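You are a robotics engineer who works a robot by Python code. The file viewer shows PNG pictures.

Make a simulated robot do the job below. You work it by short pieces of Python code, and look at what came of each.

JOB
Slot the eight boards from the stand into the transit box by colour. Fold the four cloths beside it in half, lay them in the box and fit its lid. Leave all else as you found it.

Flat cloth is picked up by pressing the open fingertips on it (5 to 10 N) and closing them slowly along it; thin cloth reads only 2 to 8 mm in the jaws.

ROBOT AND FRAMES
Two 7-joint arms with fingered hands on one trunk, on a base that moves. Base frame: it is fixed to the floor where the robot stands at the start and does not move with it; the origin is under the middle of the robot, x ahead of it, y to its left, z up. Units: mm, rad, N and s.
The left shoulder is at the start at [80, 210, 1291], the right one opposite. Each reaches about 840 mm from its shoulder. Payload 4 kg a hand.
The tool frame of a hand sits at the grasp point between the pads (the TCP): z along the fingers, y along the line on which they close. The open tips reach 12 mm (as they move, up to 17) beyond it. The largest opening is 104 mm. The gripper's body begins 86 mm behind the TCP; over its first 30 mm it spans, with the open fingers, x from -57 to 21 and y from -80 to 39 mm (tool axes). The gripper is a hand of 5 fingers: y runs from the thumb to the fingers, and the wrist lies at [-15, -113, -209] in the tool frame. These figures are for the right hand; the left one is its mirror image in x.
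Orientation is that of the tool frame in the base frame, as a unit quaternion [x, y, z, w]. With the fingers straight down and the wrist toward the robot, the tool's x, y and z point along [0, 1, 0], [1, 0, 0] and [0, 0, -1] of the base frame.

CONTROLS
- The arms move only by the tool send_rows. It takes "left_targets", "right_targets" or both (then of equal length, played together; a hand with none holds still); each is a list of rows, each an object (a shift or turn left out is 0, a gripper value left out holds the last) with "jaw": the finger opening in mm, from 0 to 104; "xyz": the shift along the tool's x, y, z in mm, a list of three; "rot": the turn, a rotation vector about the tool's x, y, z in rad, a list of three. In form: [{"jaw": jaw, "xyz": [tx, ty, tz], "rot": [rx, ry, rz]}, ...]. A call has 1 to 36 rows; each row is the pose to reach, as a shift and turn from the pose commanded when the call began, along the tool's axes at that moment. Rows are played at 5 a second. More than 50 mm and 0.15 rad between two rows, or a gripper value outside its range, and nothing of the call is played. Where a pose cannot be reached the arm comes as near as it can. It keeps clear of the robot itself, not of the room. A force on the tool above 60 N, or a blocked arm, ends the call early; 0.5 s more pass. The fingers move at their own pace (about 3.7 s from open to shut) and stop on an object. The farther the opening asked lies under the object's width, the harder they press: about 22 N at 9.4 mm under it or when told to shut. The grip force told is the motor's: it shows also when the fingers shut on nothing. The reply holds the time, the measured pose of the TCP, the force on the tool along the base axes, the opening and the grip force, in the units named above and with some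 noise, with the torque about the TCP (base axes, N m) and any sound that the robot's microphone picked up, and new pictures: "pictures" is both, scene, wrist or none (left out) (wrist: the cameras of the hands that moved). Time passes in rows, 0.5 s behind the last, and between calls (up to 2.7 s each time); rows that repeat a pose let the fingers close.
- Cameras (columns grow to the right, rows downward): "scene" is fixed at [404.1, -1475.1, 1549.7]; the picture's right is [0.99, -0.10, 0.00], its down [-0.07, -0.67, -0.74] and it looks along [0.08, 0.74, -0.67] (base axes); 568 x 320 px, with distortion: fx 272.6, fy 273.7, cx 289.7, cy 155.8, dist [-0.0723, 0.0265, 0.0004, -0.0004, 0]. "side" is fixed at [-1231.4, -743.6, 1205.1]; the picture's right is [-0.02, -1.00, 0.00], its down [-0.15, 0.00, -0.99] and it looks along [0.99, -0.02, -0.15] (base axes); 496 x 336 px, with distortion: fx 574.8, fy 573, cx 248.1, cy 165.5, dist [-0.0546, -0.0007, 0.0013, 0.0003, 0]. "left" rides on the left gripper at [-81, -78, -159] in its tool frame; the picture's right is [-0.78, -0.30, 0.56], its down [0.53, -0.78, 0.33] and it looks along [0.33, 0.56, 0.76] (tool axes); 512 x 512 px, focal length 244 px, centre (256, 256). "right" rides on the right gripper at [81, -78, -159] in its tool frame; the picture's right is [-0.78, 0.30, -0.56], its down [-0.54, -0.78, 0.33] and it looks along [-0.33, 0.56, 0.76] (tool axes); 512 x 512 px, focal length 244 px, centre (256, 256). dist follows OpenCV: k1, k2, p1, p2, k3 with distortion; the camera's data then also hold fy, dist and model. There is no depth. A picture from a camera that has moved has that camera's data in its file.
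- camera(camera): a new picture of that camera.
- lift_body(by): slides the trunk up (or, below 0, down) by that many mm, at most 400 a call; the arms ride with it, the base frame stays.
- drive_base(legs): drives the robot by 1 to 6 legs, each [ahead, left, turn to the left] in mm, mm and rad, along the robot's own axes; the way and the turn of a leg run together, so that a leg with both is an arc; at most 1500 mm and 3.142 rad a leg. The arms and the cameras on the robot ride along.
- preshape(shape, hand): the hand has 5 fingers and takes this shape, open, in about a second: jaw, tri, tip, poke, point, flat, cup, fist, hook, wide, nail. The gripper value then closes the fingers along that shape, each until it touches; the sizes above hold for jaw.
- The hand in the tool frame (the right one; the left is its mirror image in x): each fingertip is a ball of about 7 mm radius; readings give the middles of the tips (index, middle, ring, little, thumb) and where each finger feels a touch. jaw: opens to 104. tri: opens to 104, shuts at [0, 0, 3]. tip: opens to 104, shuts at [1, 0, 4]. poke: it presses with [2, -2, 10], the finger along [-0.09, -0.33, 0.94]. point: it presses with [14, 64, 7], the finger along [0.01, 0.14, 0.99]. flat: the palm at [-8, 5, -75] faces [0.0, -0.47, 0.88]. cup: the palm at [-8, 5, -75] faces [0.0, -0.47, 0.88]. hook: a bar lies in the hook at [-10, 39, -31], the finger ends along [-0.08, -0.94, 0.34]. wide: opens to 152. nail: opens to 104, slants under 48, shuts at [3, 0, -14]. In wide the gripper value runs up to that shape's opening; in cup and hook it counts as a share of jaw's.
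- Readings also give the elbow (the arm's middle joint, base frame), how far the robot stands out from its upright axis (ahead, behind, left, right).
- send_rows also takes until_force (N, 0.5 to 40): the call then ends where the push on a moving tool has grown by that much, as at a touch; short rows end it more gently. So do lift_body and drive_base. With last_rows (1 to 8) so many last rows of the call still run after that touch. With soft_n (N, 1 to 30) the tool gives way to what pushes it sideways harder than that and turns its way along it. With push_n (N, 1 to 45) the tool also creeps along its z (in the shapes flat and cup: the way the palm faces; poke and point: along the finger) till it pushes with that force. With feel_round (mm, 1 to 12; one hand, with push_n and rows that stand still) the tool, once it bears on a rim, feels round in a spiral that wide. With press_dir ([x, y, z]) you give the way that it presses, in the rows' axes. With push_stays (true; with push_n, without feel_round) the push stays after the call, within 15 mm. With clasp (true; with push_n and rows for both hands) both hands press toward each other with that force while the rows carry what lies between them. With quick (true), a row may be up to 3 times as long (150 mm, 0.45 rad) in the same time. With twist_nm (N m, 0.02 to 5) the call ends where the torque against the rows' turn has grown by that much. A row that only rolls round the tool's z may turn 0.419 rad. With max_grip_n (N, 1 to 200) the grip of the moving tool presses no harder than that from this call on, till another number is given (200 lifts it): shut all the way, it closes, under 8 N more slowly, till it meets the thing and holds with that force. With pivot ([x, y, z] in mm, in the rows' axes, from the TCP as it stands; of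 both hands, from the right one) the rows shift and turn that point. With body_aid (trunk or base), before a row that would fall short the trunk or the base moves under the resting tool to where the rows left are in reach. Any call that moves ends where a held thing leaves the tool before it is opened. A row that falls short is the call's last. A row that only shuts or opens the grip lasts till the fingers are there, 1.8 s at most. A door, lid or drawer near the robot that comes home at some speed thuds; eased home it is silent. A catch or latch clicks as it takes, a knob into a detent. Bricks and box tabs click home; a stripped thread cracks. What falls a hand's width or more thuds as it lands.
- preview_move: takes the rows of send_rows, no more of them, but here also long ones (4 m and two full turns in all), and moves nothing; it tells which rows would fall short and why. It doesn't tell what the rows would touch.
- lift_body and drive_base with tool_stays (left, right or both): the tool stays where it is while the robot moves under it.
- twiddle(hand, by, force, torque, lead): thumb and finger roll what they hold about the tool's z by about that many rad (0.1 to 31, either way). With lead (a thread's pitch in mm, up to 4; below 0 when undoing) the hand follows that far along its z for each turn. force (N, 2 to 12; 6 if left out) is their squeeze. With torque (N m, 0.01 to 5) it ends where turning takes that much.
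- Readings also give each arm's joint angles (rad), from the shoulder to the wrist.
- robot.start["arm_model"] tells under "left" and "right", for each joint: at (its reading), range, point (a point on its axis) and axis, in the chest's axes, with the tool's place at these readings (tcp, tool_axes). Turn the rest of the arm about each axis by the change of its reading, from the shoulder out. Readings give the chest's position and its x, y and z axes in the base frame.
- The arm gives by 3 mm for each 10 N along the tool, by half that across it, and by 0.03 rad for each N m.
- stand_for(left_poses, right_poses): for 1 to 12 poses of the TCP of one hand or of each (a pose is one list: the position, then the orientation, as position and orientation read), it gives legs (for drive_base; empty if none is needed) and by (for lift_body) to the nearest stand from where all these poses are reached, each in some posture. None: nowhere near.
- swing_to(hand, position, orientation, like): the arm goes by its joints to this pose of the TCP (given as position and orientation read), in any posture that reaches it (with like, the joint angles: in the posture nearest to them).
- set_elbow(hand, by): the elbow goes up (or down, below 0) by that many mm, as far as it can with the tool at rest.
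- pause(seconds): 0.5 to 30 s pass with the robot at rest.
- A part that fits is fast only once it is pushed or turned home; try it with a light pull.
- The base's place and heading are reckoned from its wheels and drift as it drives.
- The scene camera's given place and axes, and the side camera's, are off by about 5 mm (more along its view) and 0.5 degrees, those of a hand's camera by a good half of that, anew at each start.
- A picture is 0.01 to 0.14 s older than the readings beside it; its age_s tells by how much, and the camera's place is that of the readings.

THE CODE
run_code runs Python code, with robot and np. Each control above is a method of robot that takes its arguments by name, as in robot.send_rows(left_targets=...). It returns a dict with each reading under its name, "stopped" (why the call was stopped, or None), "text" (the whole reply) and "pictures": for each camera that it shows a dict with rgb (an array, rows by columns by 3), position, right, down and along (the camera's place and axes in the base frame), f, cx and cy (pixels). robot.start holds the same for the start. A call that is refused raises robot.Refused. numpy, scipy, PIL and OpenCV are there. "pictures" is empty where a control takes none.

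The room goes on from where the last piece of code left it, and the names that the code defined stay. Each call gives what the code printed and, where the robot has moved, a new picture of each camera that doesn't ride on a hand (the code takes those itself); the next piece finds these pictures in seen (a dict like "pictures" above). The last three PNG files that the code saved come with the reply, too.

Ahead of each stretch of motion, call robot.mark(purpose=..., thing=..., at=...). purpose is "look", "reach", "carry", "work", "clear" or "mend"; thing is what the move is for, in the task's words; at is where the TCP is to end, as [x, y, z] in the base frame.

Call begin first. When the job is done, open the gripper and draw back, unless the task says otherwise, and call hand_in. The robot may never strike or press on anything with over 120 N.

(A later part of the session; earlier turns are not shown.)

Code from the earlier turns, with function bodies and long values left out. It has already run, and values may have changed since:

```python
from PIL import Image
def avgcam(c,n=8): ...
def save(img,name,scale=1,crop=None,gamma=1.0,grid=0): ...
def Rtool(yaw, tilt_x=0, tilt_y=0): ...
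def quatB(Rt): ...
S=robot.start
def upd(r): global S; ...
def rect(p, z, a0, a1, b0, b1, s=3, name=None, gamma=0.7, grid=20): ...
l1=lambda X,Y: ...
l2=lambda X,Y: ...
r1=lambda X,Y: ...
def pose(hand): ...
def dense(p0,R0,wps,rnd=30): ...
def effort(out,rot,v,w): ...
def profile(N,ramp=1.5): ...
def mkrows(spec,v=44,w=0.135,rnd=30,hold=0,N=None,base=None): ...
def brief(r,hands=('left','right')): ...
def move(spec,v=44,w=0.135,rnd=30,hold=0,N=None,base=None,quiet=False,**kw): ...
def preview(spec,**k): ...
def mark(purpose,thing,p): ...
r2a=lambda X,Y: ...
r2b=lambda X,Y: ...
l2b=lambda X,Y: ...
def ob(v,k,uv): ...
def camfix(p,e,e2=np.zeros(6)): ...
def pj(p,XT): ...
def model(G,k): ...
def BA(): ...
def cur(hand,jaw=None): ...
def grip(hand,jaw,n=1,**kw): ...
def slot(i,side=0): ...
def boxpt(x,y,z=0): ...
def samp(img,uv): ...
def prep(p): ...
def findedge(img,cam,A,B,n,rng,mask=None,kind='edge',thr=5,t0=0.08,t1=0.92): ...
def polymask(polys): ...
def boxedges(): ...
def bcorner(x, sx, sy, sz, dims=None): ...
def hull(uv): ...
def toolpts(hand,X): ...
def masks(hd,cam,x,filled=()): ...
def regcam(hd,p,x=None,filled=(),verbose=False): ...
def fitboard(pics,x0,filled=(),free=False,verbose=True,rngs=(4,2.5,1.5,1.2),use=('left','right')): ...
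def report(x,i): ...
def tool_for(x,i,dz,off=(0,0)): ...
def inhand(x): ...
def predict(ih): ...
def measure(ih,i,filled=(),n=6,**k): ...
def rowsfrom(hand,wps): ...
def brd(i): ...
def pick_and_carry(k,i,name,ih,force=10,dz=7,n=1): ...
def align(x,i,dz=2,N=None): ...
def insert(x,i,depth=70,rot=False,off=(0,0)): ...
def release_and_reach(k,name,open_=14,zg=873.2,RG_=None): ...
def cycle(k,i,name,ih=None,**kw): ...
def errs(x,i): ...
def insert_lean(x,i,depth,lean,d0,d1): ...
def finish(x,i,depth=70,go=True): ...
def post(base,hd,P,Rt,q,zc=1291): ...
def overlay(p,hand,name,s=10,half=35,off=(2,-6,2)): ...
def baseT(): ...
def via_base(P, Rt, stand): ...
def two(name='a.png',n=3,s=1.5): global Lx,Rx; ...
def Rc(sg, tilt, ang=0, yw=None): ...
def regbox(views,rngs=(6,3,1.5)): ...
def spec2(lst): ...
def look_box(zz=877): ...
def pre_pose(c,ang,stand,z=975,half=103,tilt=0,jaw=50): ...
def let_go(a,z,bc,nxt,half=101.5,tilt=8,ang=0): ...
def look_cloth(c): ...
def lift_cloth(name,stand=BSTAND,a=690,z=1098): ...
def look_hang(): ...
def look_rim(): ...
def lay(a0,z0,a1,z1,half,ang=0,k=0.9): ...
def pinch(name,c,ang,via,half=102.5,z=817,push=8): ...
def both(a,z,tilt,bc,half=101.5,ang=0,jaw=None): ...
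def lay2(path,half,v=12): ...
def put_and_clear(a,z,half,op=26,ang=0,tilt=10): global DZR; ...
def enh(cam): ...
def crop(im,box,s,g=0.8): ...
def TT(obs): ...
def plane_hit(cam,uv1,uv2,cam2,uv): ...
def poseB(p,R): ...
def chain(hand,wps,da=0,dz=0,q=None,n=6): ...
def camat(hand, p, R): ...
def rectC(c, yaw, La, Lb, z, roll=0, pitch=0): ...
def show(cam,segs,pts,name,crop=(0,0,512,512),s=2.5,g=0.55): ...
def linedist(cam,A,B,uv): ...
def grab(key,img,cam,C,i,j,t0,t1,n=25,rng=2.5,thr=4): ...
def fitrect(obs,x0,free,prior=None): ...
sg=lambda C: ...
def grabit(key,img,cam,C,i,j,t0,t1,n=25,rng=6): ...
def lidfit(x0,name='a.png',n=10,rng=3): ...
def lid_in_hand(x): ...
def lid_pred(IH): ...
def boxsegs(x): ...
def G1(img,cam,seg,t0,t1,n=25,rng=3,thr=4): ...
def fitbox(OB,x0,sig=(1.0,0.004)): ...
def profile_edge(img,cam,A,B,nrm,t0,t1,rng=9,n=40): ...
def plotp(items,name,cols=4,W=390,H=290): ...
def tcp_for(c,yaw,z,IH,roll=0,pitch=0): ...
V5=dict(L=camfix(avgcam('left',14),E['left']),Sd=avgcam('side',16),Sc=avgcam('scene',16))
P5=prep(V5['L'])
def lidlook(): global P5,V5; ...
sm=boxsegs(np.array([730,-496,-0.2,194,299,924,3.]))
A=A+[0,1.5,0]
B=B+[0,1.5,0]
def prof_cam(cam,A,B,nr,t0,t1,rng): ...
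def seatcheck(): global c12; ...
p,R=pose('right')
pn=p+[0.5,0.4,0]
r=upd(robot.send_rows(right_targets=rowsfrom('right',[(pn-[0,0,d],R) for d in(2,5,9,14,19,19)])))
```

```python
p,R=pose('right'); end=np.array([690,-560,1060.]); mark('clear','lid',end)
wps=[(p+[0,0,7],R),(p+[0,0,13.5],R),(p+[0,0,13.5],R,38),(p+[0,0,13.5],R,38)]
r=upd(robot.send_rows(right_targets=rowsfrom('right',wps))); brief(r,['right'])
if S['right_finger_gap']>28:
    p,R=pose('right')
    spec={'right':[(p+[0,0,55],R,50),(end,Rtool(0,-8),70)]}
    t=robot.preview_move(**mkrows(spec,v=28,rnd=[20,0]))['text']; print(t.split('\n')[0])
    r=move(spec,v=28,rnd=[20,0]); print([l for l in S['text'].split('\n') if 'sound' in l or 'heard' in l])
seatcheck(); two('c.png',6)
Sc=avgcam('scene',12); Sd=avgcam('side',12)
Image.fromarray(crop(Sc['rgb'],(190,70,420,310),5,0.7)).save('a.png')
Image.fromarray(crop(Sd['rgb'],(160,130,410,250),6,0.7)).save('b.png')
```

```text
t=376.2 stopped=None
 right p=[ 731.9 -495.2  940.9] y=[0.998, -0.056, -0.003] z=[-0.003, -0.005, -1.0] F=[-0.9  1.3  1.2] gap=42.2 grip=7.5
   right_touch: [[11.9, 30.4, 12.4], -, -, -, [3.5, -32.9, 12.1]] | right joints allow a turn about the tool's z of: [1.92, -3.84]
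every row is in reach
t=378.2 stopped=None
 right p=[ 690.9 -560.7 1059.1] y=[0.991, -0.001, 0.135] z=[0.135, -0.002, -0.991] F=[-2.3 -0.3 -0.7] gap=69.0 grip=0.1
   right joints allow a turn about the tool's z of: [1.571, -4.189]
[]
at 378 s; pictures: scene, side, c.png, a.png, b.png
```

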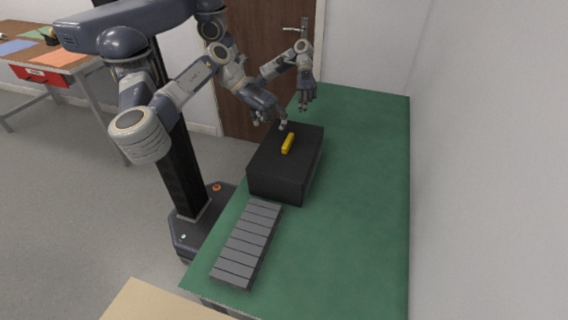

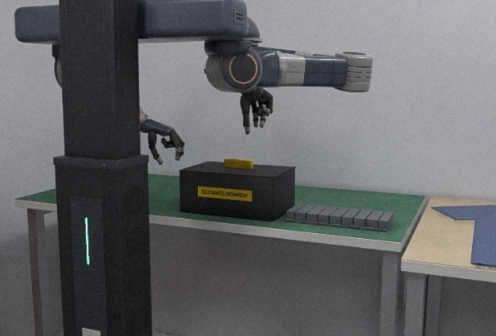

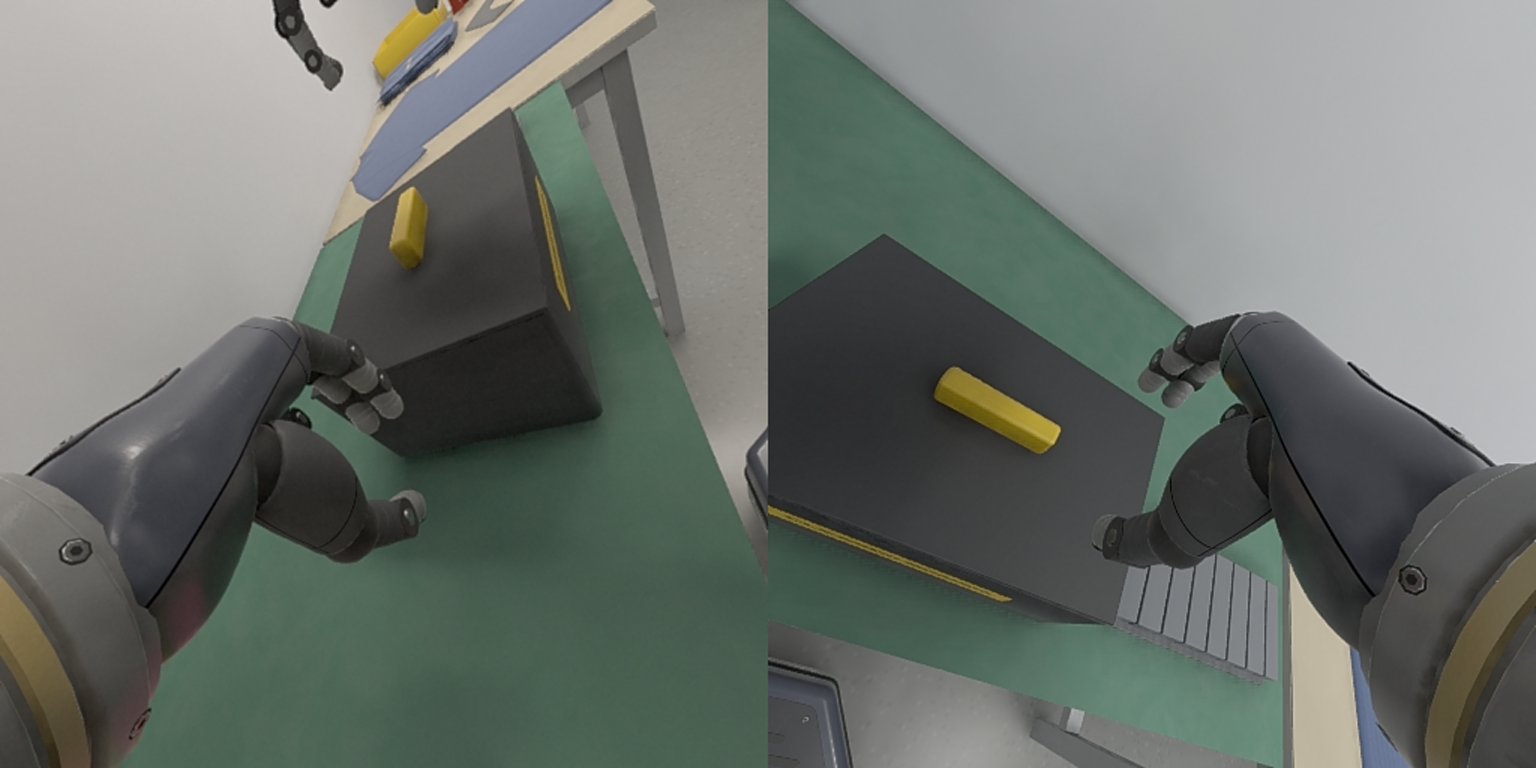

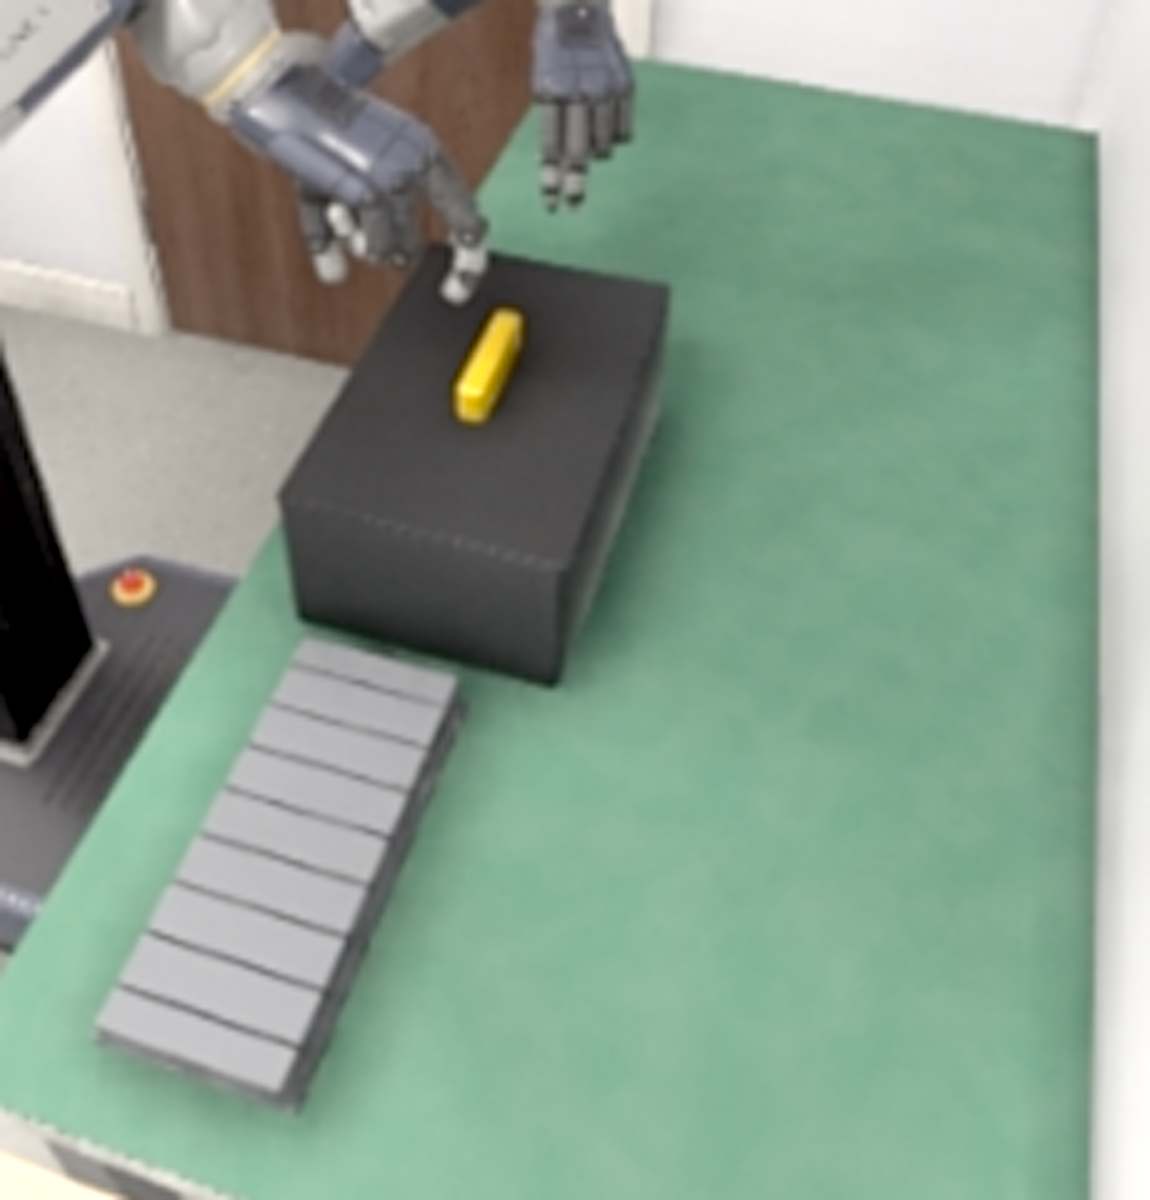

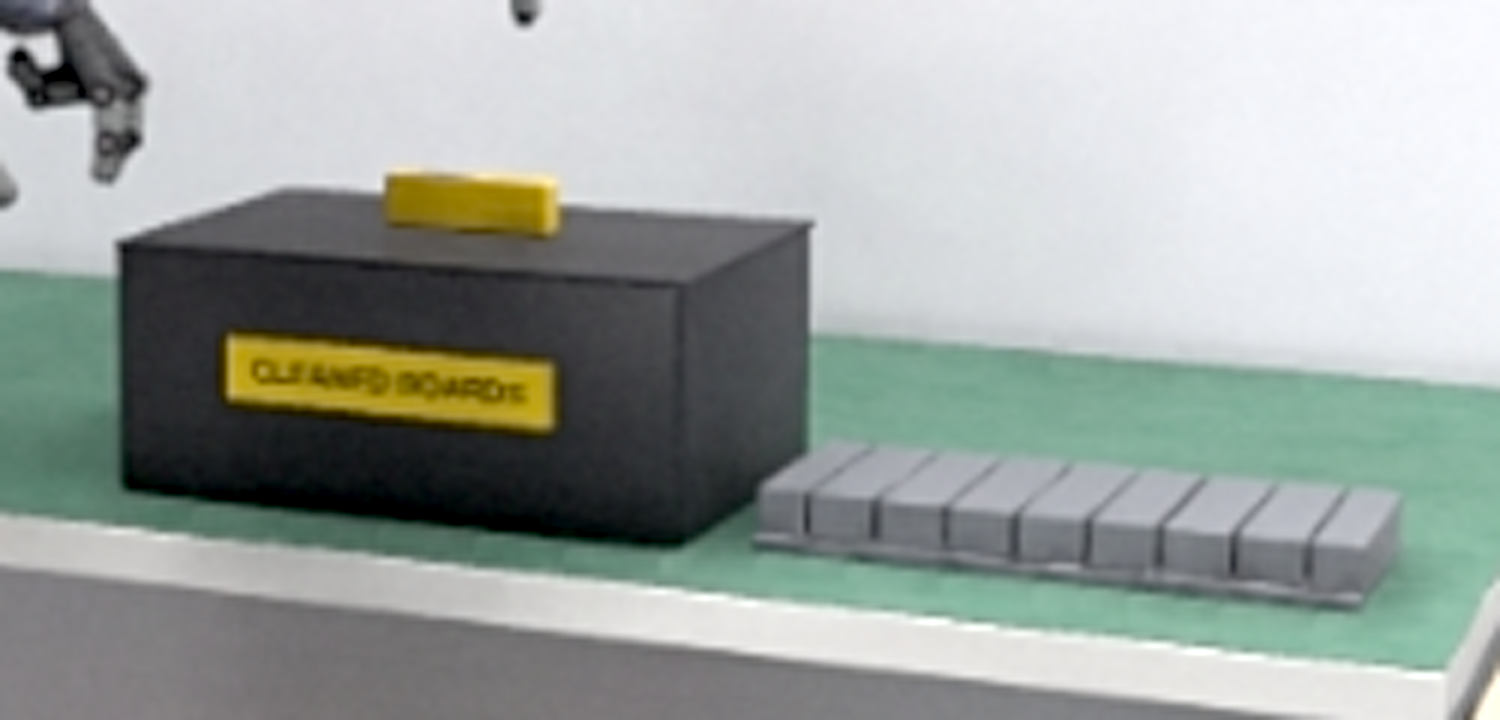

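```python
it=[('left wall n',*profile_edge(P5,V5['L'],A,B,(0,0,-1),0.06,0.25,12)),('left wall f',*profile_edge(P5,V5['L'],A,B,(0,0,-1),0.35,0.6,12)),('F',*profile_edge(P5,V5['L'],*sm['oF'],(1,0,0),0.5,0.8,14)),('R',*profile_edge(P5,V5['L'],*sm['oR'],(0,-1,0),0.3,0.5,18))]
plotp(it,'c.png')
p,R=pose('left'); end=np.array([700,-185,1020.]); spec={'left':[(end,Rtool(-55,-20),70)]}
t=robot.preview_move(**mkrows(spec,v=26,rnd=[0]))['text']; print(t.split('\n')[0])
if t.startswith('every'):
    mark('clear','transit box',end); r=move(spec,v=26,rnd=[0])
Sc=avgcam('scene',8); Sd=avgcam('side',8); st=robot.start['pictures']
save(np.vstack([st['scene']['rgb'],Sc['rgb']]),'a.png',2,None,0.8); save(np.hstack([st['side']['rgb'],Sd['rgb']]),'b.png',1.5,None,0.8)
```

```text
every row is in reach
t=380.5 stopped=None
 left p=[ 699.3 -186.  1020. ] y=[0.539, -0.772, 0.337] z=[0.197, -0.273, -0.942] F=[-0.4  1.2 -2.5] gap=68.5 grip=0.0
   left joints allow a turn about the tool's z of: [2.618, -1.745]
at 380 s; pictures: scene, side, c.png, a.png, b.png
```

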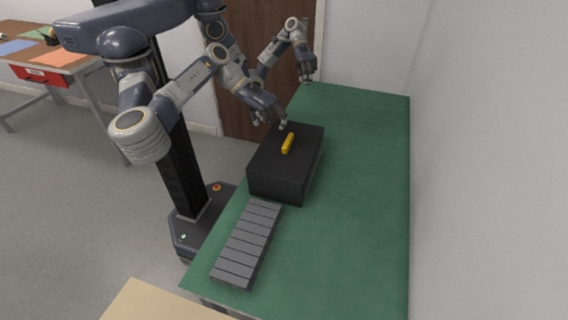

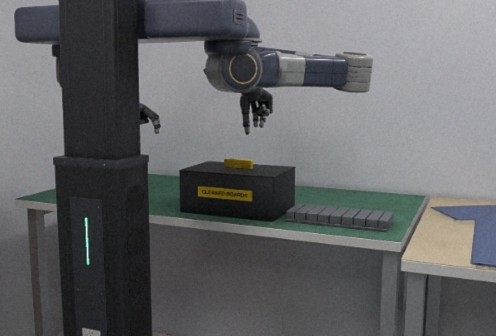

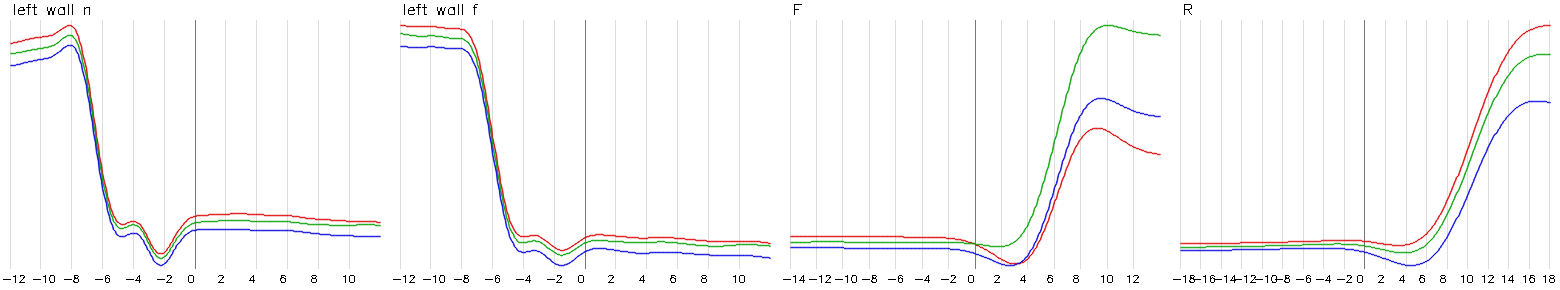

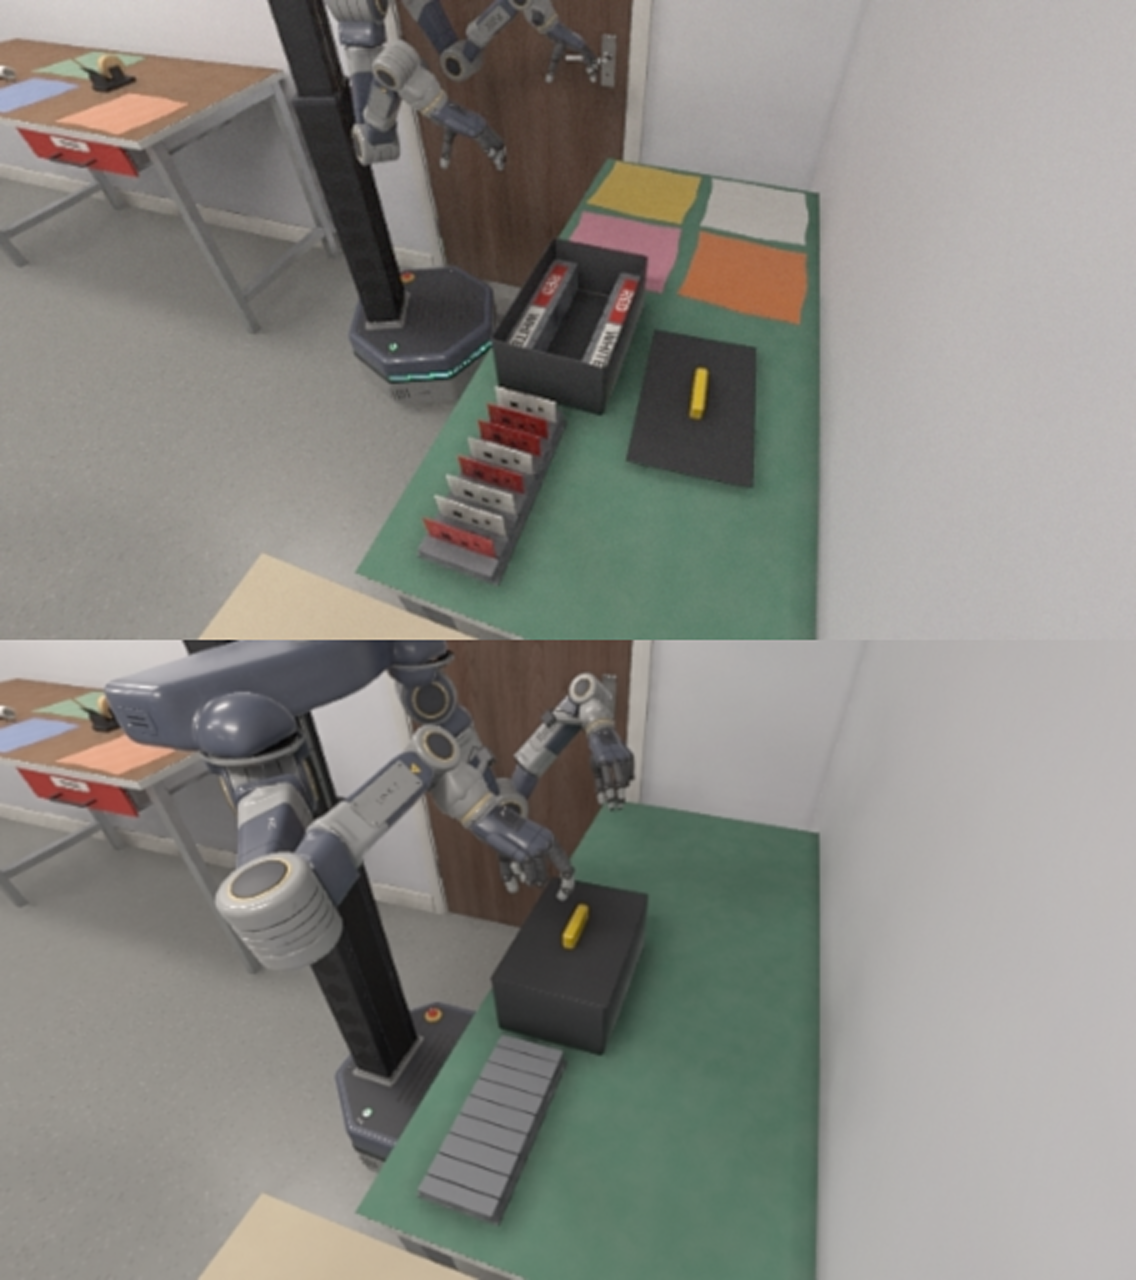

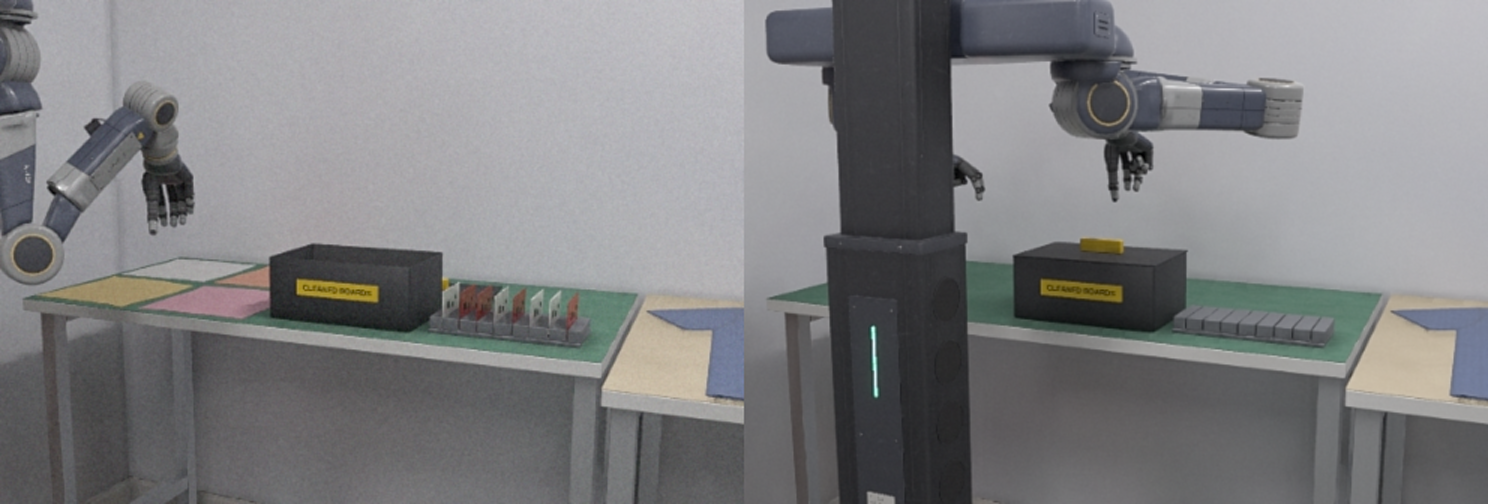

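Request:
hand_in()

```text
Handed in.
```

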